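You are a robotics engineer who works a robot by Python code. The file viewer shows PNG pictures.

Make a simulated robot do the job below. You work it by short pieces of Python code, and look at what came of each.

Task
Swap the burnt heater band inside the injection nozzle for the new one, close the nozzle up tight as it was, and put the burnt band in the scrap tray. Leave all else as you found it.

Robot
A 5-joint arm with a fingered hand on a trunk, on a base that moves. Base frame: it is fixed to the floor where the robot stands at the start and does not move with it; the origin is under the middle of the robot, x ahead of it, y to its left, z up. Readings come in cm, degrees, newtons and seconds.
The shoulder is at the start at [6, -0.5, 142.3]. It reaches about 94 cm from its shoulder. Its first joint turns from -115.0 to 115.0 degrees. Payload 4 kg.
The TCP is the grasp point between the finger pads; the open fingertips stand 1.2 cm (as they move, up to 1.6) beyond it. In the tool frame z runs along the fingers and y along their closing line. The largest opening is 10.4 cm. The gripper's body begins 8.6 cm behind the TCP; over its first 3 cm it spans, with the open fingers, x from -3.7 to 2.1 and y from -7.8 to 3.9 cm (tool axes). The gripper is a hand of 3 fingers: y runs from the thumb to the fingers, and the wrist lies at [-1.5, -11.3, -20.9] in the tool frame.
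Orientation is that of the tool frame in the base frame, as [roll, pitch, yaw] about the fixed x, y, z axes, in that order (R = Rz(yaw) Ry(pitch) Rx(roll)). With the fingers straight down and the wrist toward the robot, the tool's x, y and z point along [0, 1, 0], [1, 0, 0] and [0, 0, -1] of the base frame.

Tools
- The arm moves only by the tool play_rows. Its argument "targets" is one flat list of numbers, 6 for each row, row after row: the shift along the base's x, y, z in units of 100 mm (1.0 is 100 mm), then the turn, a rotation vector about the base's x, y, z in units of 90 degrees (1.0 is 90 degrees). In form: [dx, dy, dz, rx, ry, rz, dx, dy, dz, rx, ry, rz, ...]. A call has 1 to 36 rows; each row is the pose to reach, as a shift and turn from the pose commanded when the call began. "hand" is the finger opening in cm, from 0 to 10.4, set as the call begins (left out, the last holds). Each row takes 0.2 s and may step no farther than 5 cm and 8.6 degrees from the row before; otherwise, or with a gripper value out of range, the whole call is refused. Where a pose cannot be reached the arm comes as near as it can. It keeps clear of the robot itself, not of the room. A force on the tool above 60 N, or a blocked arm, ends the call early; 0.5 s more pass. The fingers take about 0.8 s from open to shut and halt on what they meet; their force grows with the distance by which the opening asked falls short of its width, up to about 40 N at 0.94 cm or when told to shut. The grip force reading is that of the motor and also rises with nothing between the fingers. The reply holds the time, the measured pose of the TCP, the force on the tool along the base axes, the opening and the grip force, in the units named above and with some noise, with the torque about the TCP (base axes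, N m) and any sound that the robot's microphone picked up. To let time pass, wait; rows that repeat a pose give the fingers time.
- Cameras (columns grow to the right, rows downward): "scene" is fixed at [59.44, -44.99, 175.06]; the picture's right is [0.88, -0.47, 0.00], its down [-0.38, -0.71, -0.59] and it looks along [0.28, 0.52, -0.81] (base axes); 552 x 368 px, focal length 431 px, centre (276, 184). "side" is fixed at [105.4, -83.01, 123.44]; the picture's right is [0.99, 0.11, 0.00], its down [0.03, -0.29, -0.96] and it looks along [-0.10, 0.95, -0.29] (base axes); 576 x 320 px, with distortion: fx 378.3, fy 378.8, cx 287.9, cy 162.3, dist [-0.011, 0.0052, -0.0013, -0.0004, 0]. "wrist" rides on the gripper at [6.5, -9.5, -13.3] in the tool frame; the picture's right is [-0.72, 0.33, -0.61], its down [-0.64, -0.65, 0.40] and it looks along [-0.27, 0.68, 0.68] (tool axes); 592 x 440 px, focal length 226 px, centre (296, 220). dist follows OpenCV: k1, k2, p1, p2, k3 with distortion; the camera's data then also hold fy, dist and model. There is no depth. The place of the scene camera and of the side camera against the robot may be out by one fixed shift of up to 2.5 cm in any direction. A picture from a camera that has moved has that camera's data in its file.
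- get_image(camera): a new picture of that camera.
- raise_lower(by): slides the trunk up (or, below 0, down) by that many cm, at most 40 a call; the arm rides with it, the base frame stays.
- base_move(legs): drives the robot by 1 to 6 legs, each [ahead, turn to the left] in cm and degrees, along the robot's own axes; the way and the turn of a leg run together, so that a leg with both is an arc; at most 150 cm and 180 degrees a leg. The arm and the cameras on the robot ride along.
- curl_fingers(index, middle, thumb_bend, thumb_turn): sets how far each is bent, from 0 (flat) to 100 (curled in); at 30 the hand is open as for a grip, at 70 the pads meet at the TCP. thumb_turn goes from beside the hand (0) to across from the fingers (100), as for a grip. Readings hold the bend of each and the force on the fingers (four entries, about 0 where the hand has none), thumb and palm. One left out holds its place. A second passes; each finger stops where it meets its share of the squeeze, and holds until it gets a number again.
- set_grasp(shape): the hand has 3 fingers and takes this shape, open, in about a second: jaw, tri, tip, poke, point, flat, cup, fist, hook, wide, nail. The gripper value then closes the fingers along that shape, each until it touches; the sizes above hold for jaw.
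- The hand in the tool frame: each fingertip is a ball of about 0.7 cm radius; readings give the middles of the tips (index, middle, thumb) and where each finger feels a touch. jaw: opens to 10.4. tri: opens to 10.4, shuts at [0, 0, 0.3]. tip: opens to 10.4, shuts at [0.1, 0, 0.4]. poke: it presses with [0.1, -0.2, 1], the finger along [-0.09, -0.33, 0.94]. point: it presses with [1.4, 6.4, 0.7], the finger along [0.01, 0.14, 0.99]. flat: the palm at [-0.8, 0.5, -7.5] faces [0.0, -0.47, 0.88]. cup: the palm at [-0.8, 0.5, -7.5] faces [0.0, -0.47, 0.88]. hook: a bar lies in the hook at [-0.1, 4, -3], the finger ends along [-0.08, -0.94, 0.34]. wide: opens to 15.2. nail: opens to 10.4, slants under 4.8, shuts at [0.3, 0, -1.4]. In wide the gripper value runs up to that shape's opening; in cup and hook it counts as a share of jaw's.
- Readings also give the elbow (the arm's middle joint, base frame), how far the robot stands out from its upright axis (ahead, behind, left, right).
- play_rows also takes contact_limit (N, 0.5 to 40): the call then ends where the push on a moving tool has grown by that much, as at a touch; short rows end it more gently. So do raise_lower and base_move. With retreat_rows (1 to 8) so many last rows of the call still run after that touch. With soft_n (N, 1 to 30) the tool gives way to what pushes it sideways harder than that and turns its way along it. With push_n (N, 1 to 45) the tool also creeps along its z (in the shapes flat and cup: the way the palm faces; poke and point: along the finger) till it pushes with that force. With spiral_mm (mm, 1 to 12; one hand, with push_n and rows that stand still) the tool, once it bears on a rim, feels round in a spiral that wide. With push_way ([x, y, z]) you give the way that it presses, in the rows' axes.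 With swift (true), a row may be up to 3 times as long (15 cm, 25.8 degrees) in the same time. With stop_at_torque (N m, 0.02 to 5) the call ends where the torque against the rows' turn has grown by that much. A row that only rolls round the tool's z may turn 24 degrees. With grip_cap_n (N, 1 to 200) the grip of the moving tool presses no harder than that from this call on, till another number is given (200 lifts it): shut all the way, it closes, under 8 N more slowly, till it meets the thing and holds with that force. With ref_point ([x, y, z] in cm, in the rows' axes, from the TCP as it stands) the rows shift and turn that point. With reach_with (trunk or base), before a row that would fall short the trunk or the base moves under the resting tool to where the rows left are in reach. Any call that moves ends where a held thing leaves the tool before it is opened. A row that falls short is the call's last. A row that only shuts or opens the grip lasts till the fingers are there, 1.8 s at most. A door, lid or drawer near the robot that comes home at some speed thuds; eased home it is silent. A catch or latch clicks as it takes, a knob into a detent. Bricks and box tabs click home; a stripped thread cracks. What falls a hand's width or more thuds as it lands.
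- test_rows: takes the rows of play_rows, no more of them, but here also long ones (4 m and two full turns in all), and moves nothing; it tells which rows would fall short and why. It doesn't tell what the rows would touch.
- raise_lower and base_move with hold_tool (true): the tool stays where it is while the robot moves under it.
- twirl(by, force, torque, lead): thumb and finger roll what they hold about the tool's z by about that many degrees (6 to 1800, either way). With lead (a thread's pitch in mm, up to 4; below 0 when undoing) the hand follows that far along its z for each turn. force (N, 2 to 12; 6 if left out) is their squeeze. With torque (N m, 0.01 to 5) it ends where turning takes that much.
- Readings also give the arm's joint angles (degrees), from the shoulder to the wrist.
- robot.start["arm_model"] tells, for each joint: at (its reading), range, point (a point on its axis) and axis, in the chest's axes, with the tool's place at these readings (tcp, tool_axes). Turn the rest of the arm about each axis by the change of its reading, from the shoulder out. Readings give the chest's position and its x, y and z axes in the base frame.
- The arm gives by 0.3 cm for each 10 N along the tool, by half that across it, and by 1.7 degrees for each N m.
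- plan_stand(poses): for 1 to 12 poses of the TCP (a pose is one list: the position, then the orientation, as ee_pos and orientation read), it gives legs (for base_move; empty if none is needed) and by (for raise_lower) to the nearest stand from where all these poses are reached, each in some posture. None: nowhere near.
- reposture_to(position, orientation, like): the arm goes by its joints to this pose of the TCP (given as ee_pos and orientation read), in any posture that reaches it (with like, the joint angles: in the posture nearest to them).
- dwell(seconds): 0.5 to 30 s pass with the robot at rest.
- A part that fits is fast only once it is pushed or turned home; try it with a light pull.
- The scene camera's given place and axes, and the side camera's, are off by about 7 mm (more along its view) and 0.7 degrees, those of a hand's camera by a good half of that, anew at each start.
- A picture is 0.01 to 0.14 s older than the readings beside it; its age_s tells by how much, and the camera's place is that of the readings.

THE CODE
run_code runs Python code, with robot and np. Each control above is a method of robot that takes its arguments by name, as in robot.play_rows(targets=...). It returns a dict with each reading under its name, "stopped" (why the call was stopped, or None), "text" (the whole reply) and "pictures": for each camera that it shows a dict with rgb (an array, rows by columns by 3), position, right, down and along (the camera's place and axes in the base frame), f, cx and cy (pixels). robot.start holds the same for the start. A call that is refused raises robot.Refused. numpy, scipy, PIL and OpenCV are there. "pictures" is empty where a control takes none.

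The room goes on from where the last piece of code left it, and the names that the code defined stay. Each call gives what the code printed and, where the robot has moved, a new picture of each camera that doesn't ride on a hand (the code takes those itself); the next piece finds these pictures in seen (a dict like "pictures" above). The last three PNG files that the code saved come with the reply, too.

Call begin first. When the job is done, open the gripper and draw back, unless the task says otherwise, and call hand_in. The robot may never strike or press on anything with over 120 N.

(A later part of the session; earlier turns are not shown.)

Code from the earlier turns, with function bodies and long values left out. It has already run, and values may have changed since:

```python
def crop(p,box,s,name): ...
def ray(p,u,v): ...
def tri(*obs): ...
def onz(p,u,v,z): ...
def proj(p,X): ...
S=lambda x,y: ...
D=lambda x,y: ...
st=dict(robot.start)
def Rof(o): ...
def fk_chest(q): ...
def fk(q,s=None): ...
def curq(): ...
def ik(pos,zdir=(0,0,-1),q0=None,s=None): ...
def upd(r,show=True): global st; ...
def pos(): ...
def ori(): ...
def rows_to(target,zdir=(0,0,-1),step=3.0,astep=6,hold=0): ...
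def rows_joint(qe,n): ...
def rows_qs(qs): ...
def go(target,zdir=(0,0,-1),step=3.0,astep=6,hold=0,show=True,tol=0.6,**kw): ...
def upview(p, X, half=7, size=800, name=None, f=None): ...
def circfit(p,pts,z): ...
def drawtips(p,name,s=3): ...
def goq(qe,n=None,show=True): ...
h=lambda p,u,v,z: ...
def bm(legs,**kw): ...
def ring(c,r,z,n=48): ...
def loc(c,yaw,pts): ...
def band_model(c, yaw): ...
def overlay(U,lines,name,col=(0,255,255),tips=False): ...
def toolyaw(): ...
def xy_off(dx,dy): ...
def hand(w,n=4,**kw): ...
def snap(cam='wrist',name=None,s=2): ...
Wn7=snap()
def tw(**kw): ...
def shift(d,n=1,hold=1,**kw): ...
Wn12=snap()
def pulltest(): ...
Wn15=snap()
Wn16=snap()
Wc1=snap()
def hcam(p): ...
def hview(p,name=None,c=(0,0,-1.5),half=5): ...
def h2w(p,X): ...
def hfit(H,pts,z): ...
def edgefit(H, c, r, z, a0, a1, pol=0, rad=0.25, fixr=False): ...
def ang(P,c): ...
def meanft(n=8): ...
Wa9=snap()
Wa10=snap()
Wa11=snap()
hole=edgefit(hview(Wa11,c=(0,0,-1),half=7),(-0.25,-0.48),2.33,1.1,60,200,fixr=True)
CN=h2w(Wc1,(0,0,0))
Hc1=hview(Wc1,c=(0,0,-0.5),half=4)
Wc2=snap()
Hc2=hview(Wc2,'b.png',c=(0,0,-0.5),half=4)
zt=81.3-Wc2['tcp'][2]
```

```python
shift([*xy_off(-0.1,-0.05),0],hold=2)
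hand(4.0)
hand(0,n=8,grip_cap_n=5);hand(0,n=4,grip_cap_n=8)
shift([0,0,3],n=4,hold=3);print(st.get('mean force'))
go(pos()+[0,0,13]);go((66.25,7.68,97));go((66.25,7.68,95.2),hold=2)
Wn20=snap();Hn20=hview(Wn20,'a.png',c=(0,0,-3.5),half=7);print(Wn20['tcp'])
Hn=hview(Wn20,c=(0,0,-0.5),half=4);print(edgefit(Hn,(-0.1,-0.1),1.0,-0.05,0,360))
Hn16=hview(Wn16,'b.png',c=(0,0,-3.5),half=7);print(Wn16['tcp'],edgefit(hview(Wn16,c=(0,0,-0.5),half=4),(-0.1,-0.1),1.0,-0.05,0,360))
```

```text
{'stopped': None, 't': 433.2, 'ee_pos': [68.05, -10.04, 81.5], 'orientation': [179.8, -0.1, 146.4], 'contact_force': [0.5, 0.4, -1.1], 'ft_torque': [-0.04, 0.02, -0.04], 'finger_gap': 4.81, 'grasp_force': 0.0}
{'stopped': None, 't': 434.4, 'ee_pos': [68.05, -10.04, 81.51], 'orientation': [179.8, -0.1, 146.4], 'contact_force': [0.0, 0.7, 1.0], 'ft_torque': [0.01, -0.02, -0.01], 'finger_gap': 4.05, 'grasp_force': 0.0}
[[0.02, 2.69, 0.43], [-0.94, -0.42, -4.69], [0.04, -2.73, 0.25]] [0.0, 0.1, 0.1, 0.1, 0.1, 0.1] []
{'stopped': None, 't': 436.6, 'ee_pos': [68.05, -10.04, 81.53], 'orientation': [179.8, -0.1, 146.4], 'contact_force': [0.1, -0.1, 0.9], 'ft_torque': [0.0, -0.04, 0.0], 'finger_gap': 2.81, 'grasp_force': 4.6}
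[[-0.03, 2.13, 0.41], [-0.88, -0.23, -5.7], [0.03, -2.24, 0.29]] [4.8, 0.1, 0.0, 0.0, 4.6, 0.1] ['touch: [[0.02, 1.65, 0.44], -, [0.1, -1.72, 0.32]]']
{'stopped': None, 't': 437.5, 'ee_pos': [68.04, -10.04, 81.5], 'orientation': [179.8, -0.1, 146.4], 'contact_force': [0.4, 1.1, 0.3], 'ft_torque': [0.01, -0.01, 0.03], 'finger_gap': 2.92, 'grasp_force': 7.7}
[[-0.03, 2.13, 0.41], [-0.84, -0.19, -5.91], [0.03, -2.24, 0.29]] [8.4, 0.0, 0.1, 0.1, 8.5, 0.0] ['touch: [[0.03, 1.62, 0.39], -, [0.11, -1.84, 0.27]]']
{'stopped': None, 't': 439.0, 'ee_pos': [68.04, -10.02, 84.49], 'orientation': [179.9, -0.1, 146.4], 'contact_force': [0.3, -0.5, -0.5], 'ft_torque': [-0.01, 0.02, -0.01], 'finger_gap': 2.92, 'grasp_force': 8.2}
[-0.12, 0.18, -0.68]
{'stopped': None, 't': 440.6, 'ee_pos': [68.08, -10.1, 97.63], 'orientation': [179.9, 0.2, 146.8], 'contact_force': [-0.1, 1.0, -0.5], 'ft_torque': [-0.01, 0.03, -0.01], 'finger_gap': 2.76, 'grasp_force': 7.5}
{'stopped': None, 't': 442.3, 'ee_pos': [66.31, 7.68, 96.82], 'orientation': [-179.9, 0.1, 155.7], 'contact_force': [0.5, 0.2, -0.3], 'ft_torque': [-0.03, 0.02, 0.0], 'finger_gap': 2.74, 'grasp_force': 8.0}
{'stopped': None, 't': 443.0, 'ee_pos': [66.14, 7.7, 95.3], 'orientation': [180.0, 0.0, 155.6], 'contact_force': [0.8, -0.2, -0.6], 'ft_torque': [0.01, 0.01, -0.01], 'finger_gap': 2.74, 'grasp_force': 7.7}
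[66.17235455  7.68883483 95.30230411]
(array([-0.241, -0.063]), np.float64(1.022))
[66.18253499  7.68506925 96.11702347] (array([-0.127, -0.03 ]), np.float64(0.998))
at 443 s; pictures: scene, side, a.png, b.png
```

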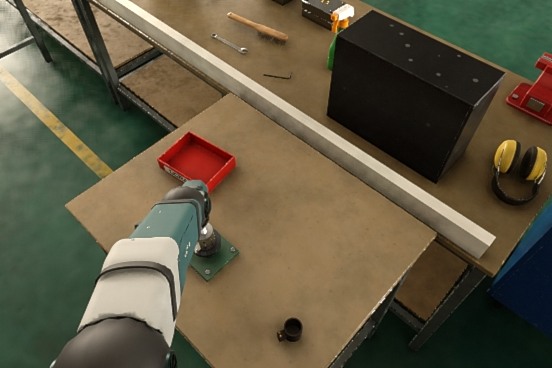

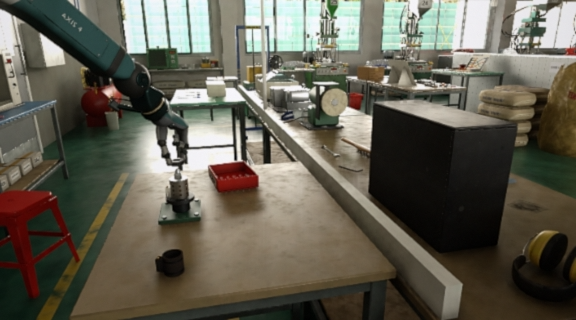

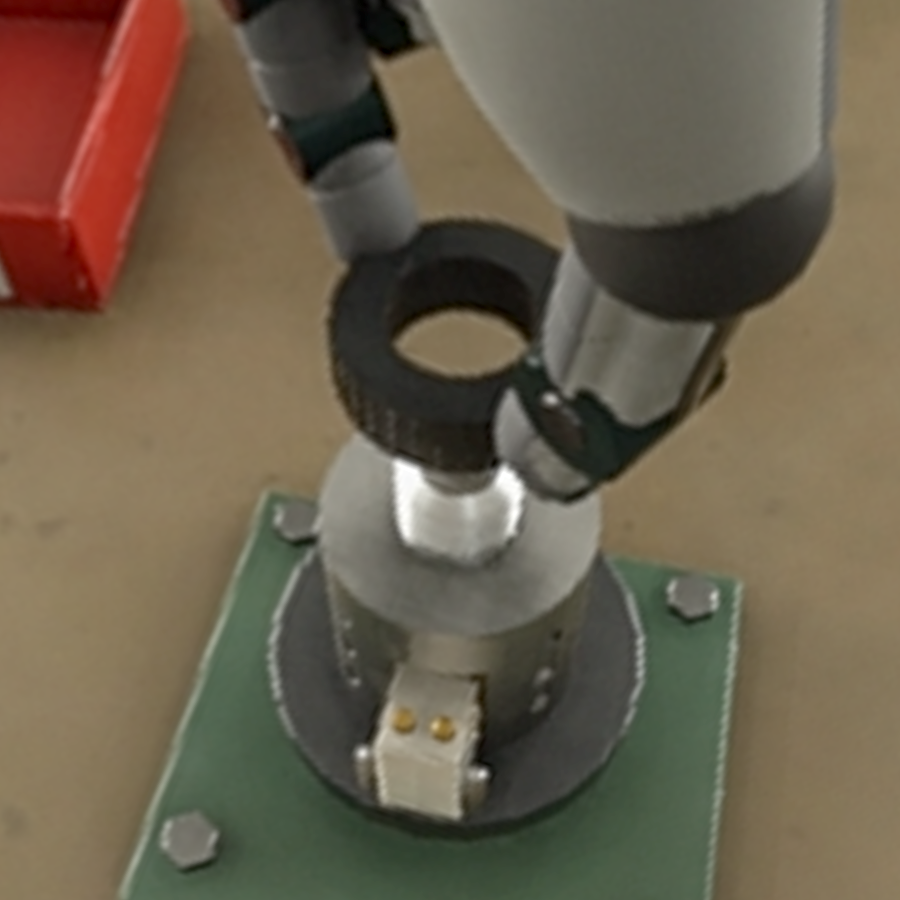

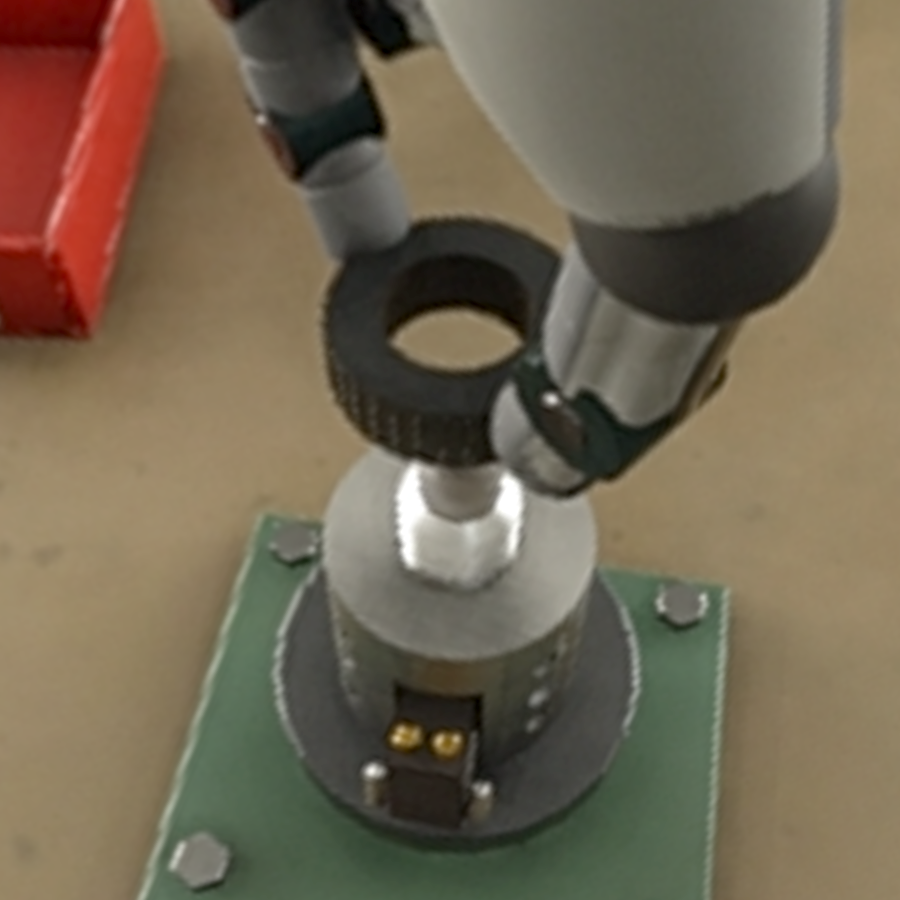

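```python
Bn=np.array([onz(Hn20,u,v,81.6-Wn20['tcp'][2])[:2] for u,v in [(693,597),(190,838)]]).mean(0)
Br=np.array([onz(Hn16,u,v,81.6-Wn16['tcp'][2])[:2] for u,v in [(682,604),(201,858)]]).mean(0)
print(Bn,Br)
d=(Bn-Br)-(np.array([-0.18,-0.09])-[-0.127,-0.03]);dw=xy_off(d[1],d[0]);print(d,dw)
shift([*dw,0])
r=shift([0,0,-2.3],n=8,hold=3,contact_limit=2.5);print(st.get('mean force'))
Wn21=snap();Hn21=hview(Wn21,'a.png')
assert not r['stopped']
r=shift([0,0,-1.4],n=14,hold=2,contact_limit=2.5)
r=upd(robot.dwell(seconds=0.6));print(st.get('mean force'))
Wn22=snap();Hn22=hview(Wn22,'b.png');hview(Wn15,'c.png');print(Wn22['tcp'],Wn15['tcp'])
```

```text
[-0.145 -0.055] [-0.12 -0.07]
[0.028 0.075] [-0.05673435  0.05648197]
{'stopped': None, 't': 443.4, 'ee_pos': [66.11, 7.69, 95.28], 'orientation': [180.0, -0.1, 155.6], 'contact_force': [0.2, 0.4, -1.5], 'ft_torque': [0.04, 0.0, 0.01], 'finger_gap': 2.74, 'grasp_force': 7.9}
{'stopped': None, 't': 445.8, 'ee_pos': [66.18, 7.93, 93.12], 'orientation': [180.0, -0.1, 155.6], 'contact_force': [0.2, 0.0, -0.4], 'ft_torque': [0.0, -0.04, 0.0], 'finger_gap': 2.74, 'grasp_force': 7.7}
[0.18, 0.46, -0.68]
{'stopped': "stopped in row 12: the force on the tool changed by as much as was asked; the commanded pose now lies on the row's line, as far along as the tool got", 't': 448.8, 'ee_pos': [66.22, 7.65, 92.14], 'orientation': [180.0, -0.1, 155.6], 'contact_force': [1.0, 0.0, 1.0], 'ft_torque': [-0.01, -0.01, -0.01], 'finger_gap': 2.74, 'grasp_force': 8.1}
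{'stopped': None, 't': 449.4, 'ee_pos': [66.22, 7.65, 92.14], 'orientation': [180.0, -0.1, 155.6], 'contact_force': [0.4, -0.3, 0.9], 'ft_torque': [0.0, 0.04, -0.04], 'finger_gap': 2.74, 'grasp_force': 8.4}
[0.21, -0.35, 0.66]
[66.18146315  7.69515372 92.19355155] [66.16579797  7.73801754 92.44278314]
at 449 s; pictures: scene, side, a.png, b.png, c.png
```

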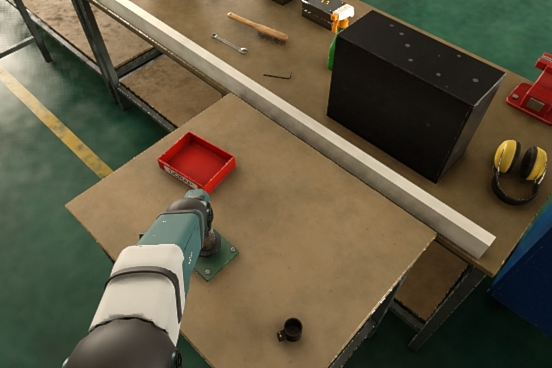

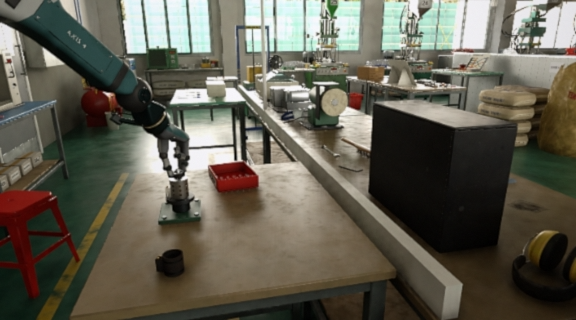

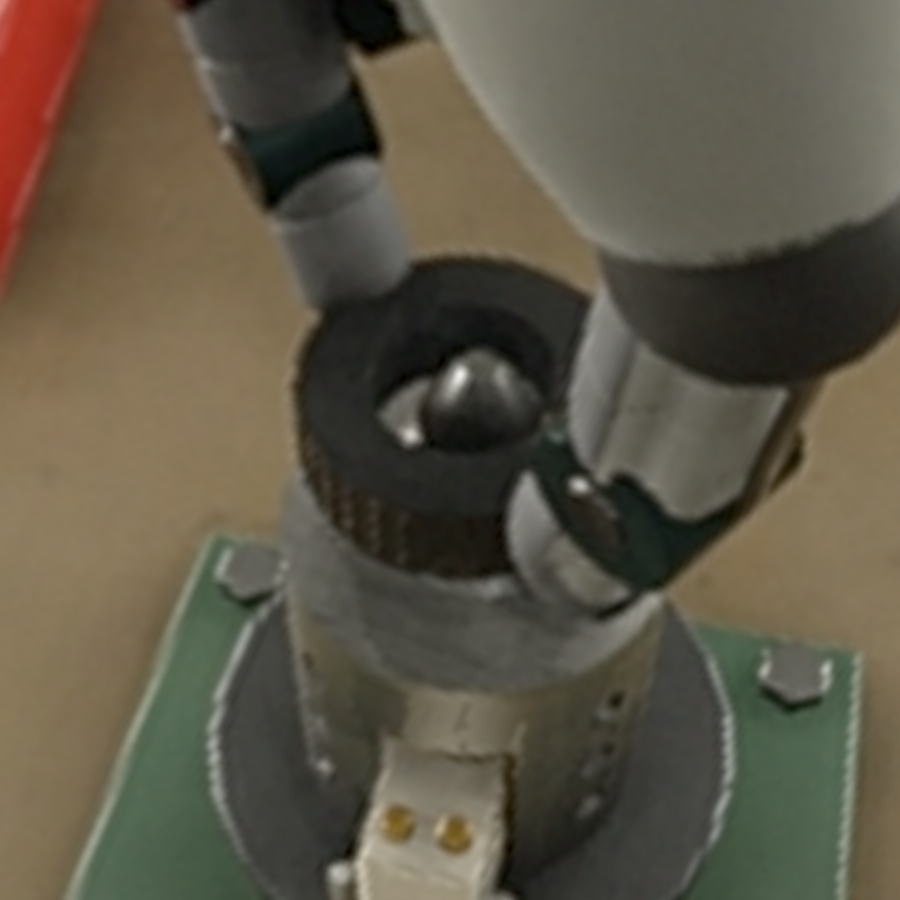

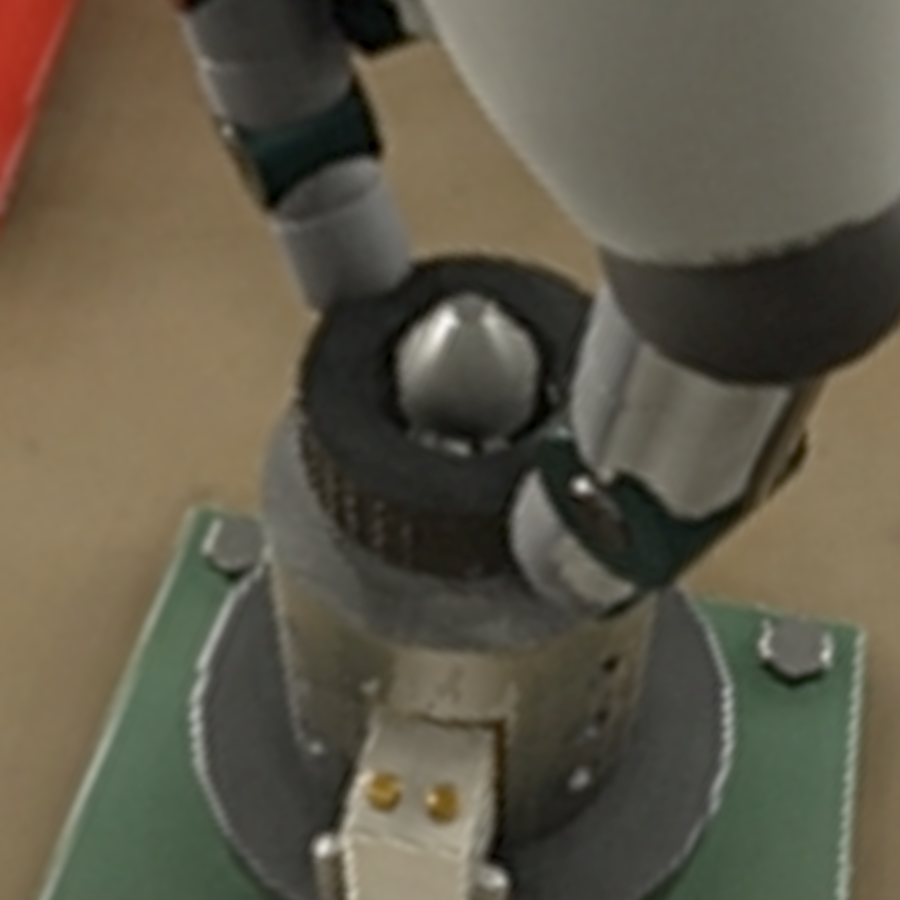

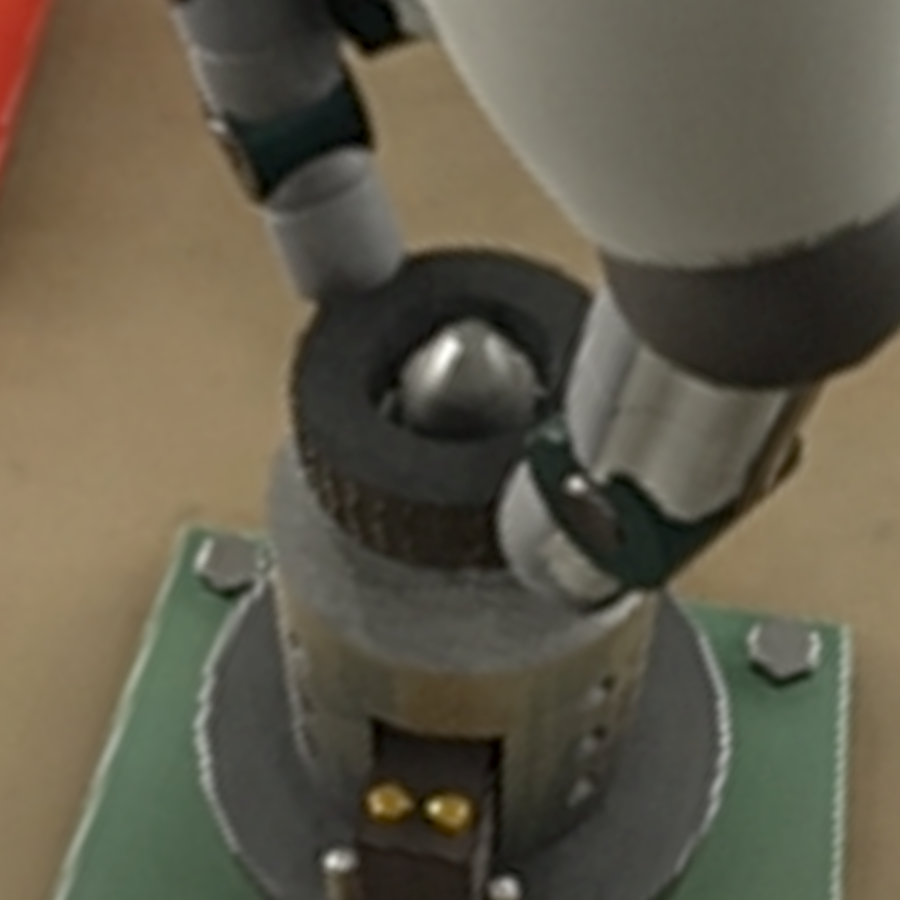

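```python
hand(4.0)
shift([0,0,-0.25],hold=2)
Wn23=snap();Hn23=hview(Wn23,'a.png')
r=tw(by=150,force=6,torque=0.1);back=r['fingers rolled']
Wn24=snap();Hn24=hview(Wn24,'b.png')
```

```text
{'stopped': None, 't': 450.9, 'ee_pos': [66.22, 7.66, 92.12], 'orientation': [180.0, -0.1, 155.6], 'contact_force': [0.4, 0.3, -0.1], 'ft_torque': [0.02, -0.02, -0.01], 'finger_gap': 3.96, 'grasp_force': 0.1}
[[0.02, 2.77, 0.42], [-0.89, -0.41, -4.82], [0.01, -2.69, 0.25]] [0.0, 0.0, 0.1, 0.0, 0.0, 0.0] []
{'stopped': None, 't': 451.6, 'ee_pos': [66.23, 7.79, 91.92], 'orientation': [180.0, -0.1, 155.6], 'contact_force': [0.5, 0.7, 0.1], 'ft_torque': [0.01, 0.0, 0.01], 'finger_gap': 3.96, 'grasp_force': 0.0}
{'stopped': None, 't': 466.6, 'ee_pos': [66.21, 7.77, 91.89], 'orientation': [180.0, -0.1, 155.6], 'contact_force': [0.0, -0.8, -0.5], 'ft_torque': [0.03, 0.0, 0.0], 'finger_gap': 3.36, 'grasp_force': 0.0}
['fingers rolled: 150.0', 'strokes: 6'] [] [[0.89, 2.53, 0.36], [-0.95, -0.36, -5.11], [-0.91, -2.47, 0.47]] [-0.07, -0.41, -0.1]
at 467 s; pictures: scene, side, a.png, b.png
```

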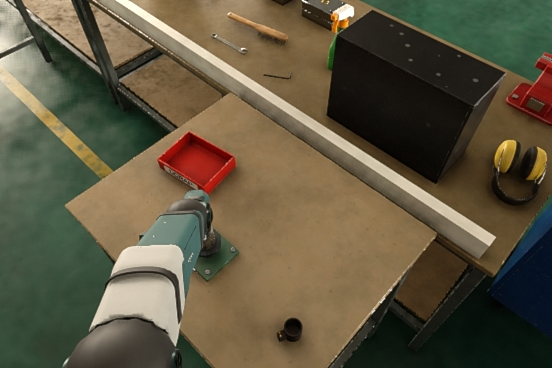

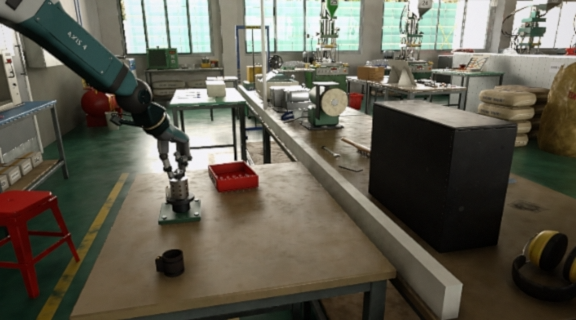

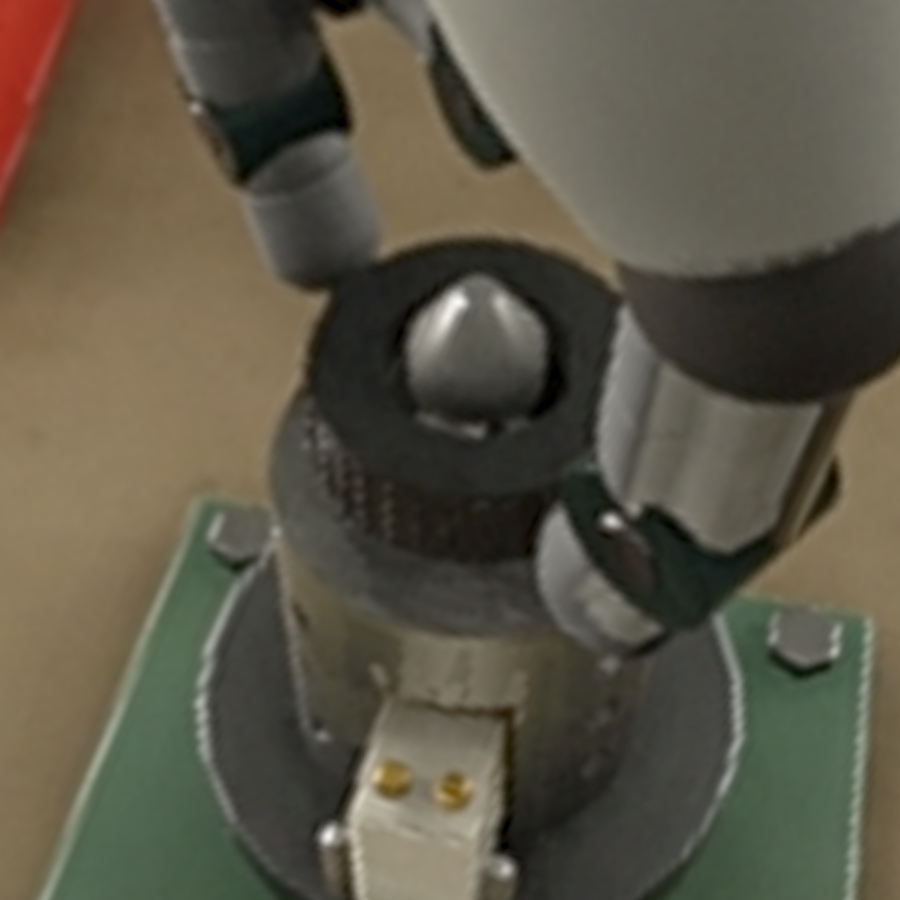

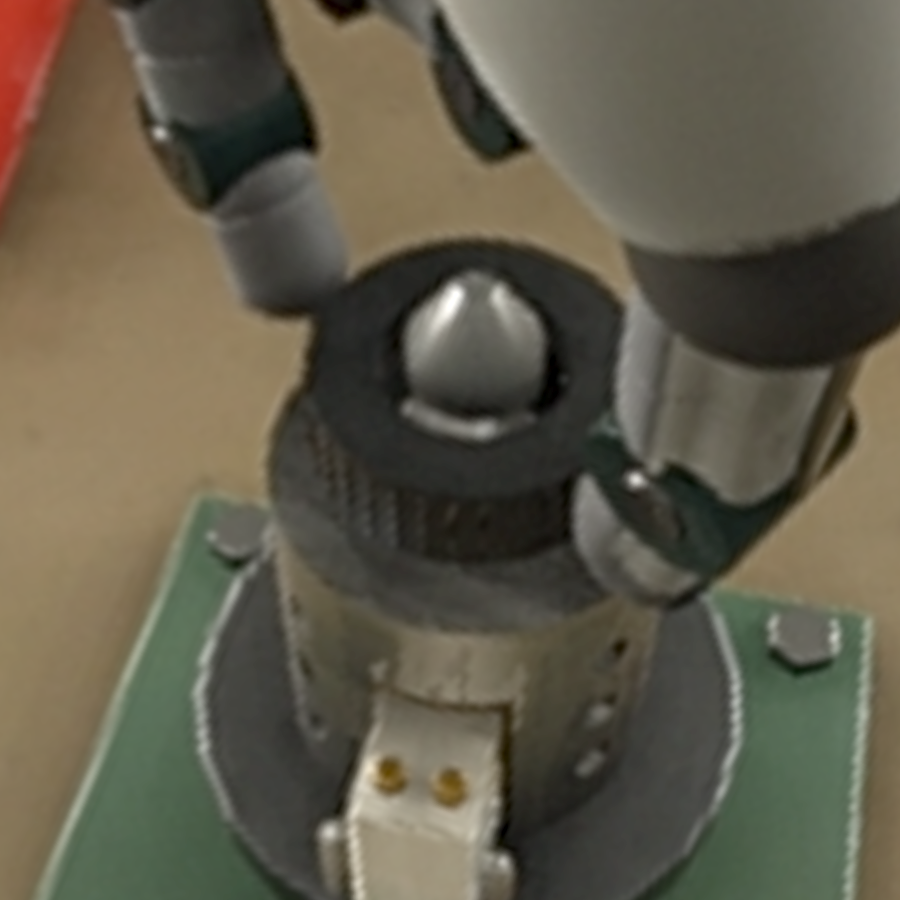

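```python
for i in range(2):
    shift([0,0,-0.13])
    r=tw(by=240,force=8,torque=0.1);back+=r['fingers rolled'];print(back)
    if r['stopped']:break
Wn25=snap();Hn25=hview(Wn25,'b.png');hview(Wn12,'a.png');print(Wn25['tcp'],Wn12['tcp'])
```

```text
{'stopped': None, 't': 467.4, 'ee_pos': [66.21, 7.7, 91.73], 'orientation': [180.0, -0.1, 155.6], 'contact_force': [0.0, 0.7, 1.2], 'ft_torque': [0.0, 0.0, 0.01], 'finger_gap': 4.09, 'grasp_force': 0.0}
{'stopped': None, 't': 484.3, 'ee_pos': [66.19, 7.74, 91.73], 'orientation': [180.0, -0.1, 155.6], 'contact_force': [0.3, -0.6, 0.0], 'ft_torque': [-0.04, 0.02, 0.0], 'finger_gap': 3.62, 'grasp_force': 0.1}
['fingers rolled: 240.0', 'strokes: 7'] [] [[0.89, 2.53, 0.35], [-0.91, -0.28, -5.06], [-0.89, -2.61, 0.33]] [-0.2, 0.61, -0.08]
390.0
{'stopped': None, 't': 484.9, 'ee_pos': [66.15, 7.79, 91.54], 'orientation': [180.0, -0.1, 155.6], 'contact_force': [0.3, -0.2, 0.8], 'ft_torque': [0.0, 0.0, -0.01], 'finger_gap': 3.85, 'grasp_force': 0.1}
{'stopped': None, 't': 501.6, 'ee_pos': [66.11, 7.8, 91.52], 'orientation': [180.0, -0.1, 155.6], 'contact_force': [-0.1, -0.2, 0.2], 'ft_torque': [0.0, -0.01, -0.04], 'finger_gap': 3.44, 'grasp_force': 0.1}
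['fingers rolled: 240.0', 'strokes: 7'] [] [[0.68, 2.43, 0.39], [-0.82, -0.43, -5.13], [-0.78, -2.66, 0.28]] [0.2, 0.26, 0.04]
630.0
[66.08367883  7.78640289 91.49060828] [66.30199251  7.75824879 91.55539997]
at 502 s; pictures: scene, side, b.png, a.png
```

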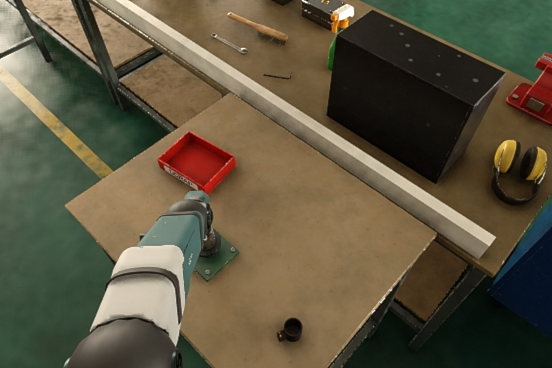

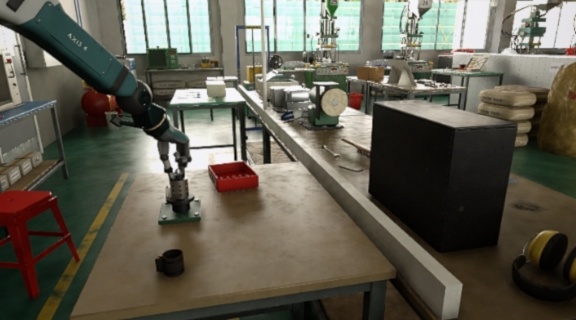

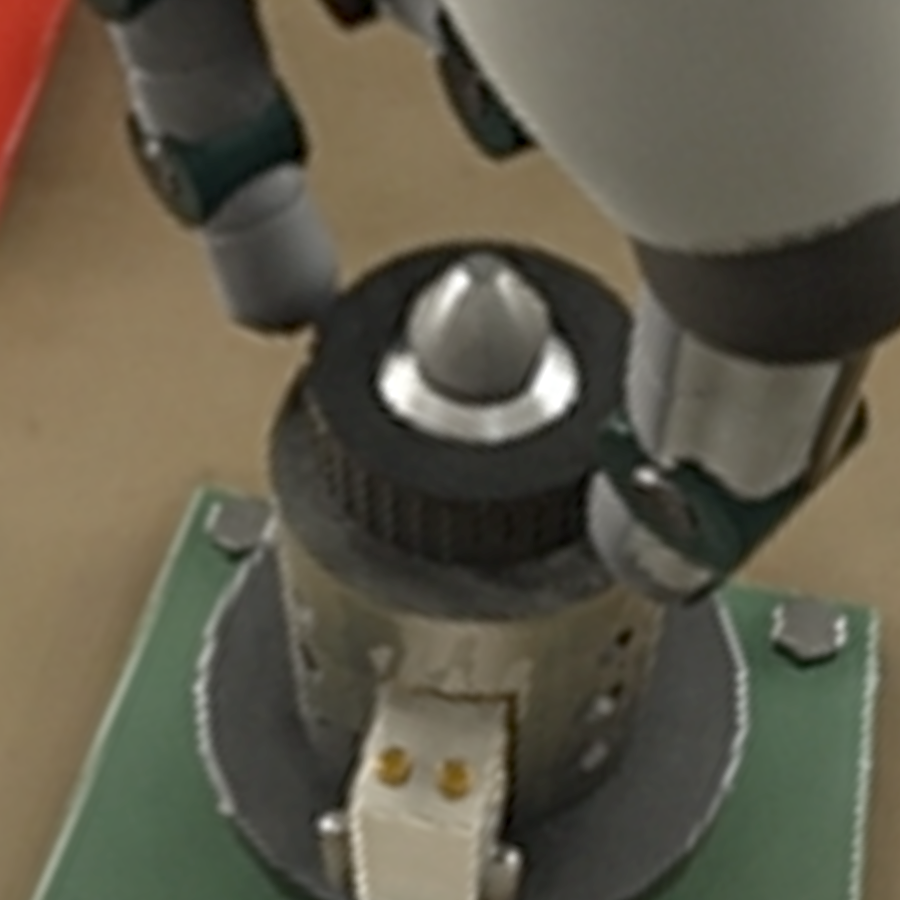

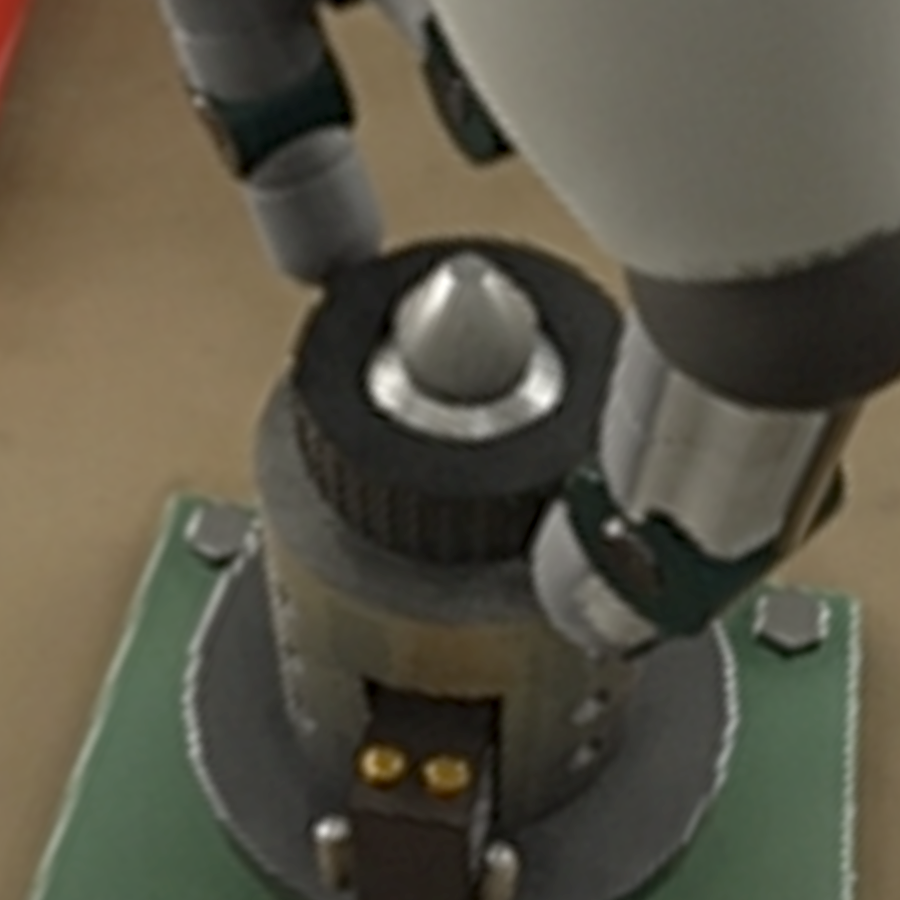

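```python
shift([0.1,-0.08,-0.12])
for i in range(3):
    r=tw(by=240,force=10,torque=0.1);back+=r['fingers rolled'];print(back)
    if r['stopped']:break
    if i==0: shift([0,0,-0.05])
Wn26=snap();Hn26=hview(Wn26,'b.png');hview(Wn7,'a.png');print(Wn26['tcp'],Wn7['tcp'])
```

```text
{'stopped': None, 't': 502.5, 'ee_pos': [66.16, 7.69, 91.45], 'orientation': [179.9, 0.0, 155.6], 'contact_force': [0.1, -0.2, -0.1], 'ft_torque': [-0.01, 0.02, -0.05], 'finger_gap': 3.71, 'grasp_force': 0.1}
{'stopped': None, 't': 519.5, 'ee_pos': [66.14, 7.7, 91.46], 'orientation': [180.0, 0.0, 155.6], 'contact_force': [0.1, -0.1, 0.1], 'ft_torque': [0.02, 0.03, -0.01], 'finger_gap': 3.27, 'grasp_force': 0.1}
['fingers rolled: 242.0', 'strokes: 7'] [] [[0.63, 2.57, 0.33], [-0.83, -0.28, -5.02], [-0.86, -2.65, 0.37]] [0.57, 0.46, 0.01]
872.0
{'stopped': None, 't': 520.1, 'ee_pos': [66.16, 7.69, 91.45], 'orientation': [180.0, 0.0, 155.6], 'contact_force': [-0.5, -1.0, -0.1], 'ft_torque': [-0.01, -0.02, 0.0], 'finger_gap': 3.88, 'grasp_force': 0.1}
{'stopped': 'the twist at the wrist rose to the torque asked for', 't': 535.2, 'ee_pos': [66.17, 7.73, 91.42], 'orientation': [180.0, 0.0, 155.6], 'contact_force': [-0.5, 0.3, 0.2], 'ft_torque': [0.01, 0.04, 0.03], 'finger_gap': 3.74, 'grasp_force': 0.0}
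['fingers rolled: 228.0', 'strokes: 6', 'stopped: the twist at the wrist rose to the torque asked for'] [] [[0.52, 2.59, 0.44], [-0.78, -0.31, -5.23], [-0.51, -2.66, 0.26]] [-0.12, -0.06, 0.05]
1100.0
[66.24356624  7.72201907 91.45461309] [66.29200982  7.58920764 91.34957835]
at 535 s; pictures: scene, side, b.png, a.png
```

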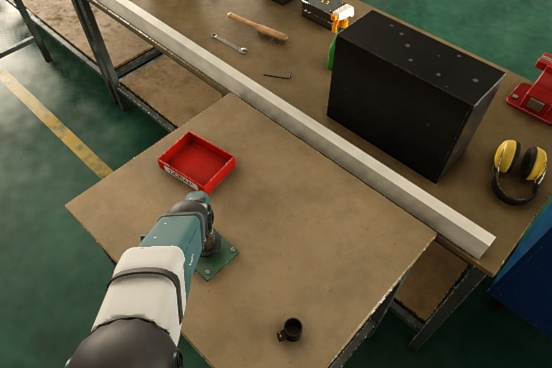

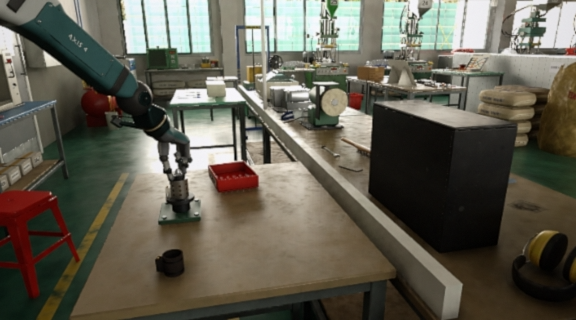

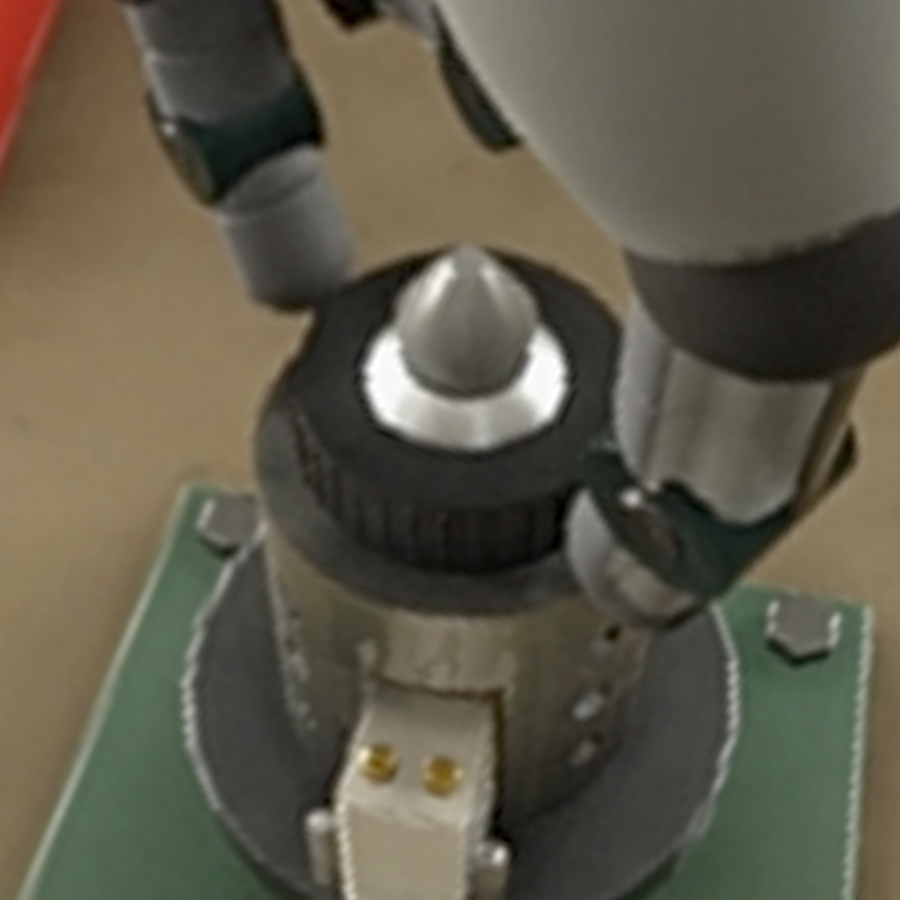

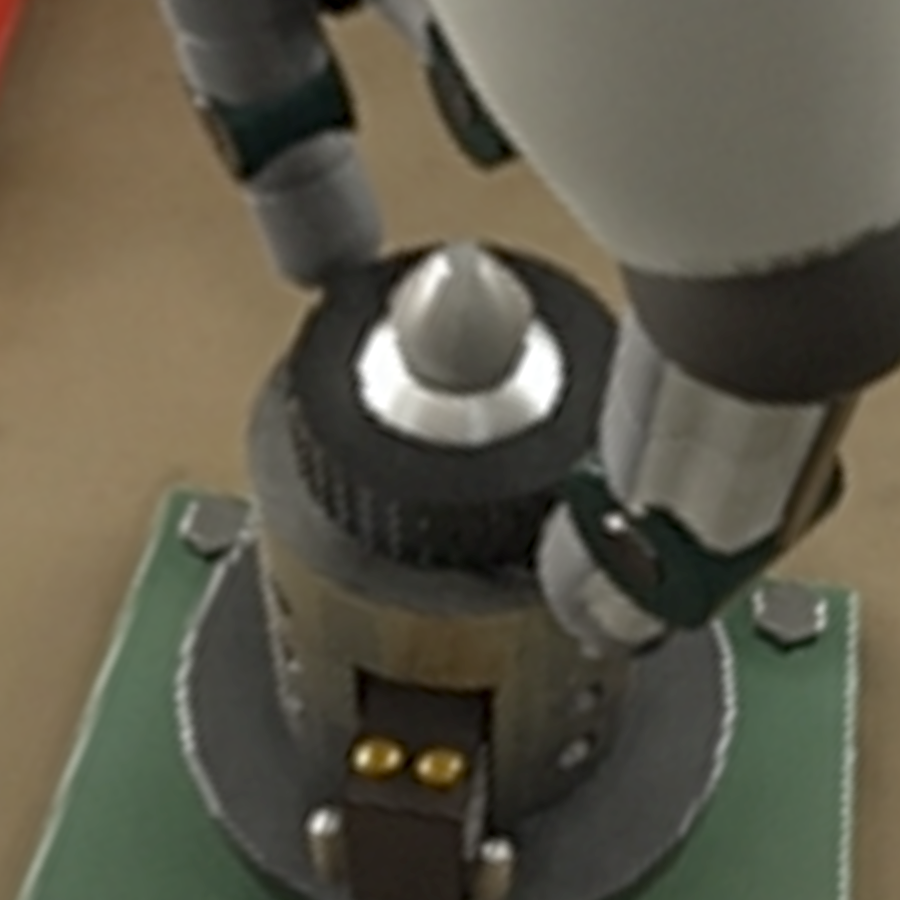

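```python
r=tw(by=40,force=12,torque=0.16);print(r['text'])
Wn27=snap();Hn27=hview(Wn27,'b.png')
```

```text
{'stopped': 'it turns too hard, or the strokes slip, at about 0.04 N m', 't': 572.2, 'ee_pos': [64.26, 8.45, 91.65], 'orientation': [179.9, 2.9, 161.3], 'contact_force': [-0.1, 0.3, -0.2], 'ft_torque': [0.04, 0.0, 0.0], 'finger_gap': 5.0, 'grasp_force': 0.0}
['fingers rolled: 33.0', 'strokes: 3', 'stopped: it turns too hard, or the strokes slip, at about 0.04 N m'] [] [[0.01, 3.22, 0.4], [-0.9, -0.31, -4.69], [0.04, -3.39, 0.34]] [-0.12, -0.06, 0.05]
t: 572.2
ee_pos: [64.26, 8.45, 91.65]
orientation: [179.9, 2.9, 161.3]
contact_force: [-0.1, 0.3, -0.2]
ft_torque: [0.04, 0.0, 0.0]
finger_gap: 5.0
grasp_force: 0.0
shape: tip
bend: [50.0, 93.0, 52.0, 100.0]
finger forces: [0.0, 0.1, 0.2, 0.1, 0.0, 0.1]
fingertips: [[0.01, 3.22, 0.4], [-0.9, -0.31, -4.69], [0.04, -3.39, 0.34]]
joint angles: [52.7, 68.7, 0.0, 63.0, 0.0, 11.2, -4.9]
elbow: [49.98, -29.08, 133.41]
trunk travel left (down, up): [-75.9, 23.1]
robot x, y, heading: [40.2, -64.95, 120.3]
stands out: [55.8, 28.6, 32.6, 62.0]
chest position: [40.15, -64.74, 124.5]
chest axes: [[-0.5018, 0.865, -0.0001], [-0.865, -0.5018, 0.0001], [0.0, 0.0002, 1.0]]
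fingers rolled: 33.0
strokes: 3
stopped: it turns too hard, or the strokes slip, at about 0.04 N m
at 572 s; pictures: scene, side, b.png
```

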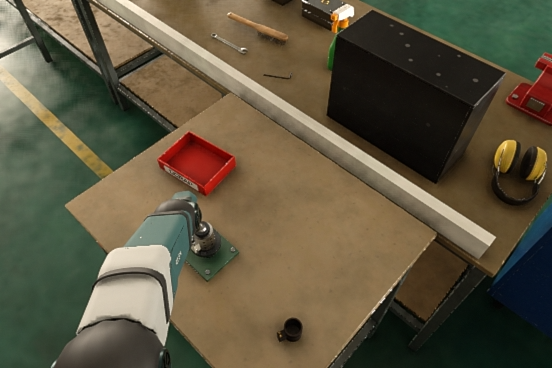

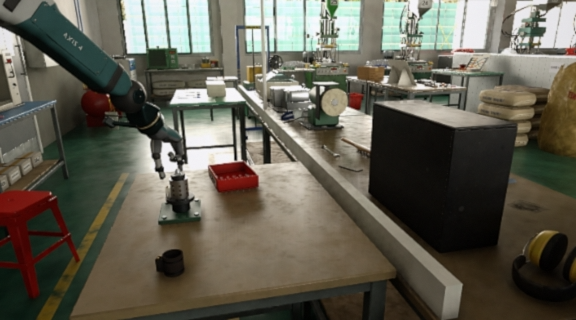

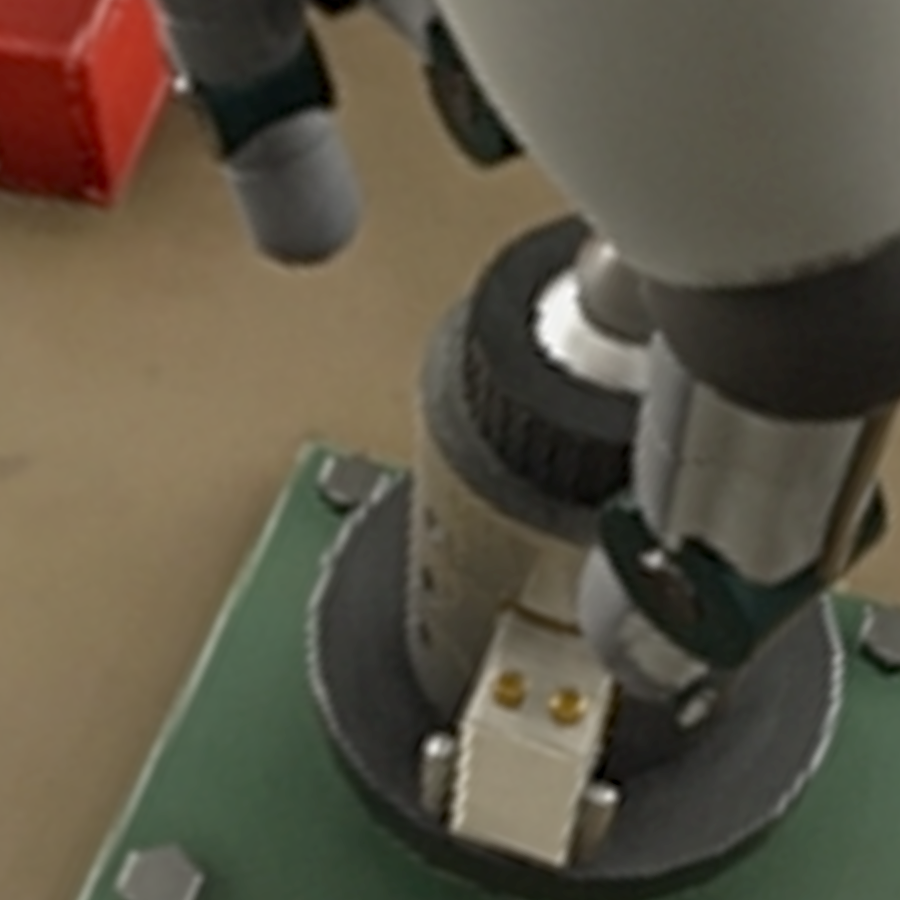

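```python
go(pos()+[0,0,4],zdir=ori()[:,2],contact_limit=4)
go((66.2,7.7,96),hold=1)
go((66.2,7.7,91.35),step=0.7,hold=2,contact_limit=3)
hand(4.0)
Wn28=snap();Hn28=hview(Wn28,'a.png')
r=tw(by=40,force=12,torque=0.11)
Wn29=snap();Hn29=hview(Wn29,'b.png')
```

```text
{'stopped': None, 't': 574.2, 'ee_pos': [64.23, 8.47, 95.68], 'orientation': [179.8, 2.9, 161.3], 'contact_force': [0.3, -0.2, -0.6], 'ft_torque': [-0.01, 0.03, 0.03], 'finger_gap': 5.0, 'grasp_force': 0.1}
{'stopped': None, 't': 575.0, 'ee_pos': [66.28, 7.64, 96.07], 'orientation': [179.9, -0.1, 155.5], 'contact_force': [-0.3, -0.2, 0.6], 'ft_torque': [0.0, 0.01, -0.03], 'finger_gap': 5.0, 'grasp_force': 0.1}
{'stopped': None, 't': 577.5, 'ee_pos': [66.12, 7.87, 91.39], 'orientation': [-179.5, 0.1, 155.6], 'contact_force': [-0.6, -0.2, 0.1], 'ft_torque': [-0.03, -0.03, -0.04], 'finger_gap': 5.0, 'grasp_force': 0.1}
{'stopped': None, 't': 578.9, 'ee_pos': [66.12, 7.87, 91.39], 'orientation': [-179.5, 0.1, 155.6], 'contact_force': [-0.9, 0.3, 0.0], 'ft_torque': [0.01, -0.01, 0.05], 'finger_gap': 4.08, 'grasp_force': 0.0}
[[-0.03, 2.71, 0.42], [-0.9, -0.31, -4.69], [-0.02, -2.77, 0.34]] [0.0, 0.1, 0.0, 0.0, 0.1, 0.0] []
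{'stopped': 'the twist at the wrist rose to the torque asked for', 't': 584.2, 'ee_pos': [66.13, 7.91, 91.36], 'orientation': [-179.5, 0.1, 155.5], 'contact_force': [-0.8, 1.0, 0.3], 'ft_torque': [0.0, 0.0, 0.02], 'finger_gap': 4.11, 'grasp_force': 0.0}
['fingers rolled: 22.0', 'strokes: 1', 'stopped: the twist at the wrist rose to the torque asked for'] [] [[0.2, 2.58, 0.3], [-0.91, -0.31, -5.13], [-0.26, -2.81, 0.27]] [0.58, 0.17, 0.92]
at 584 s; pictures: scene, side, a.png, b.png
```

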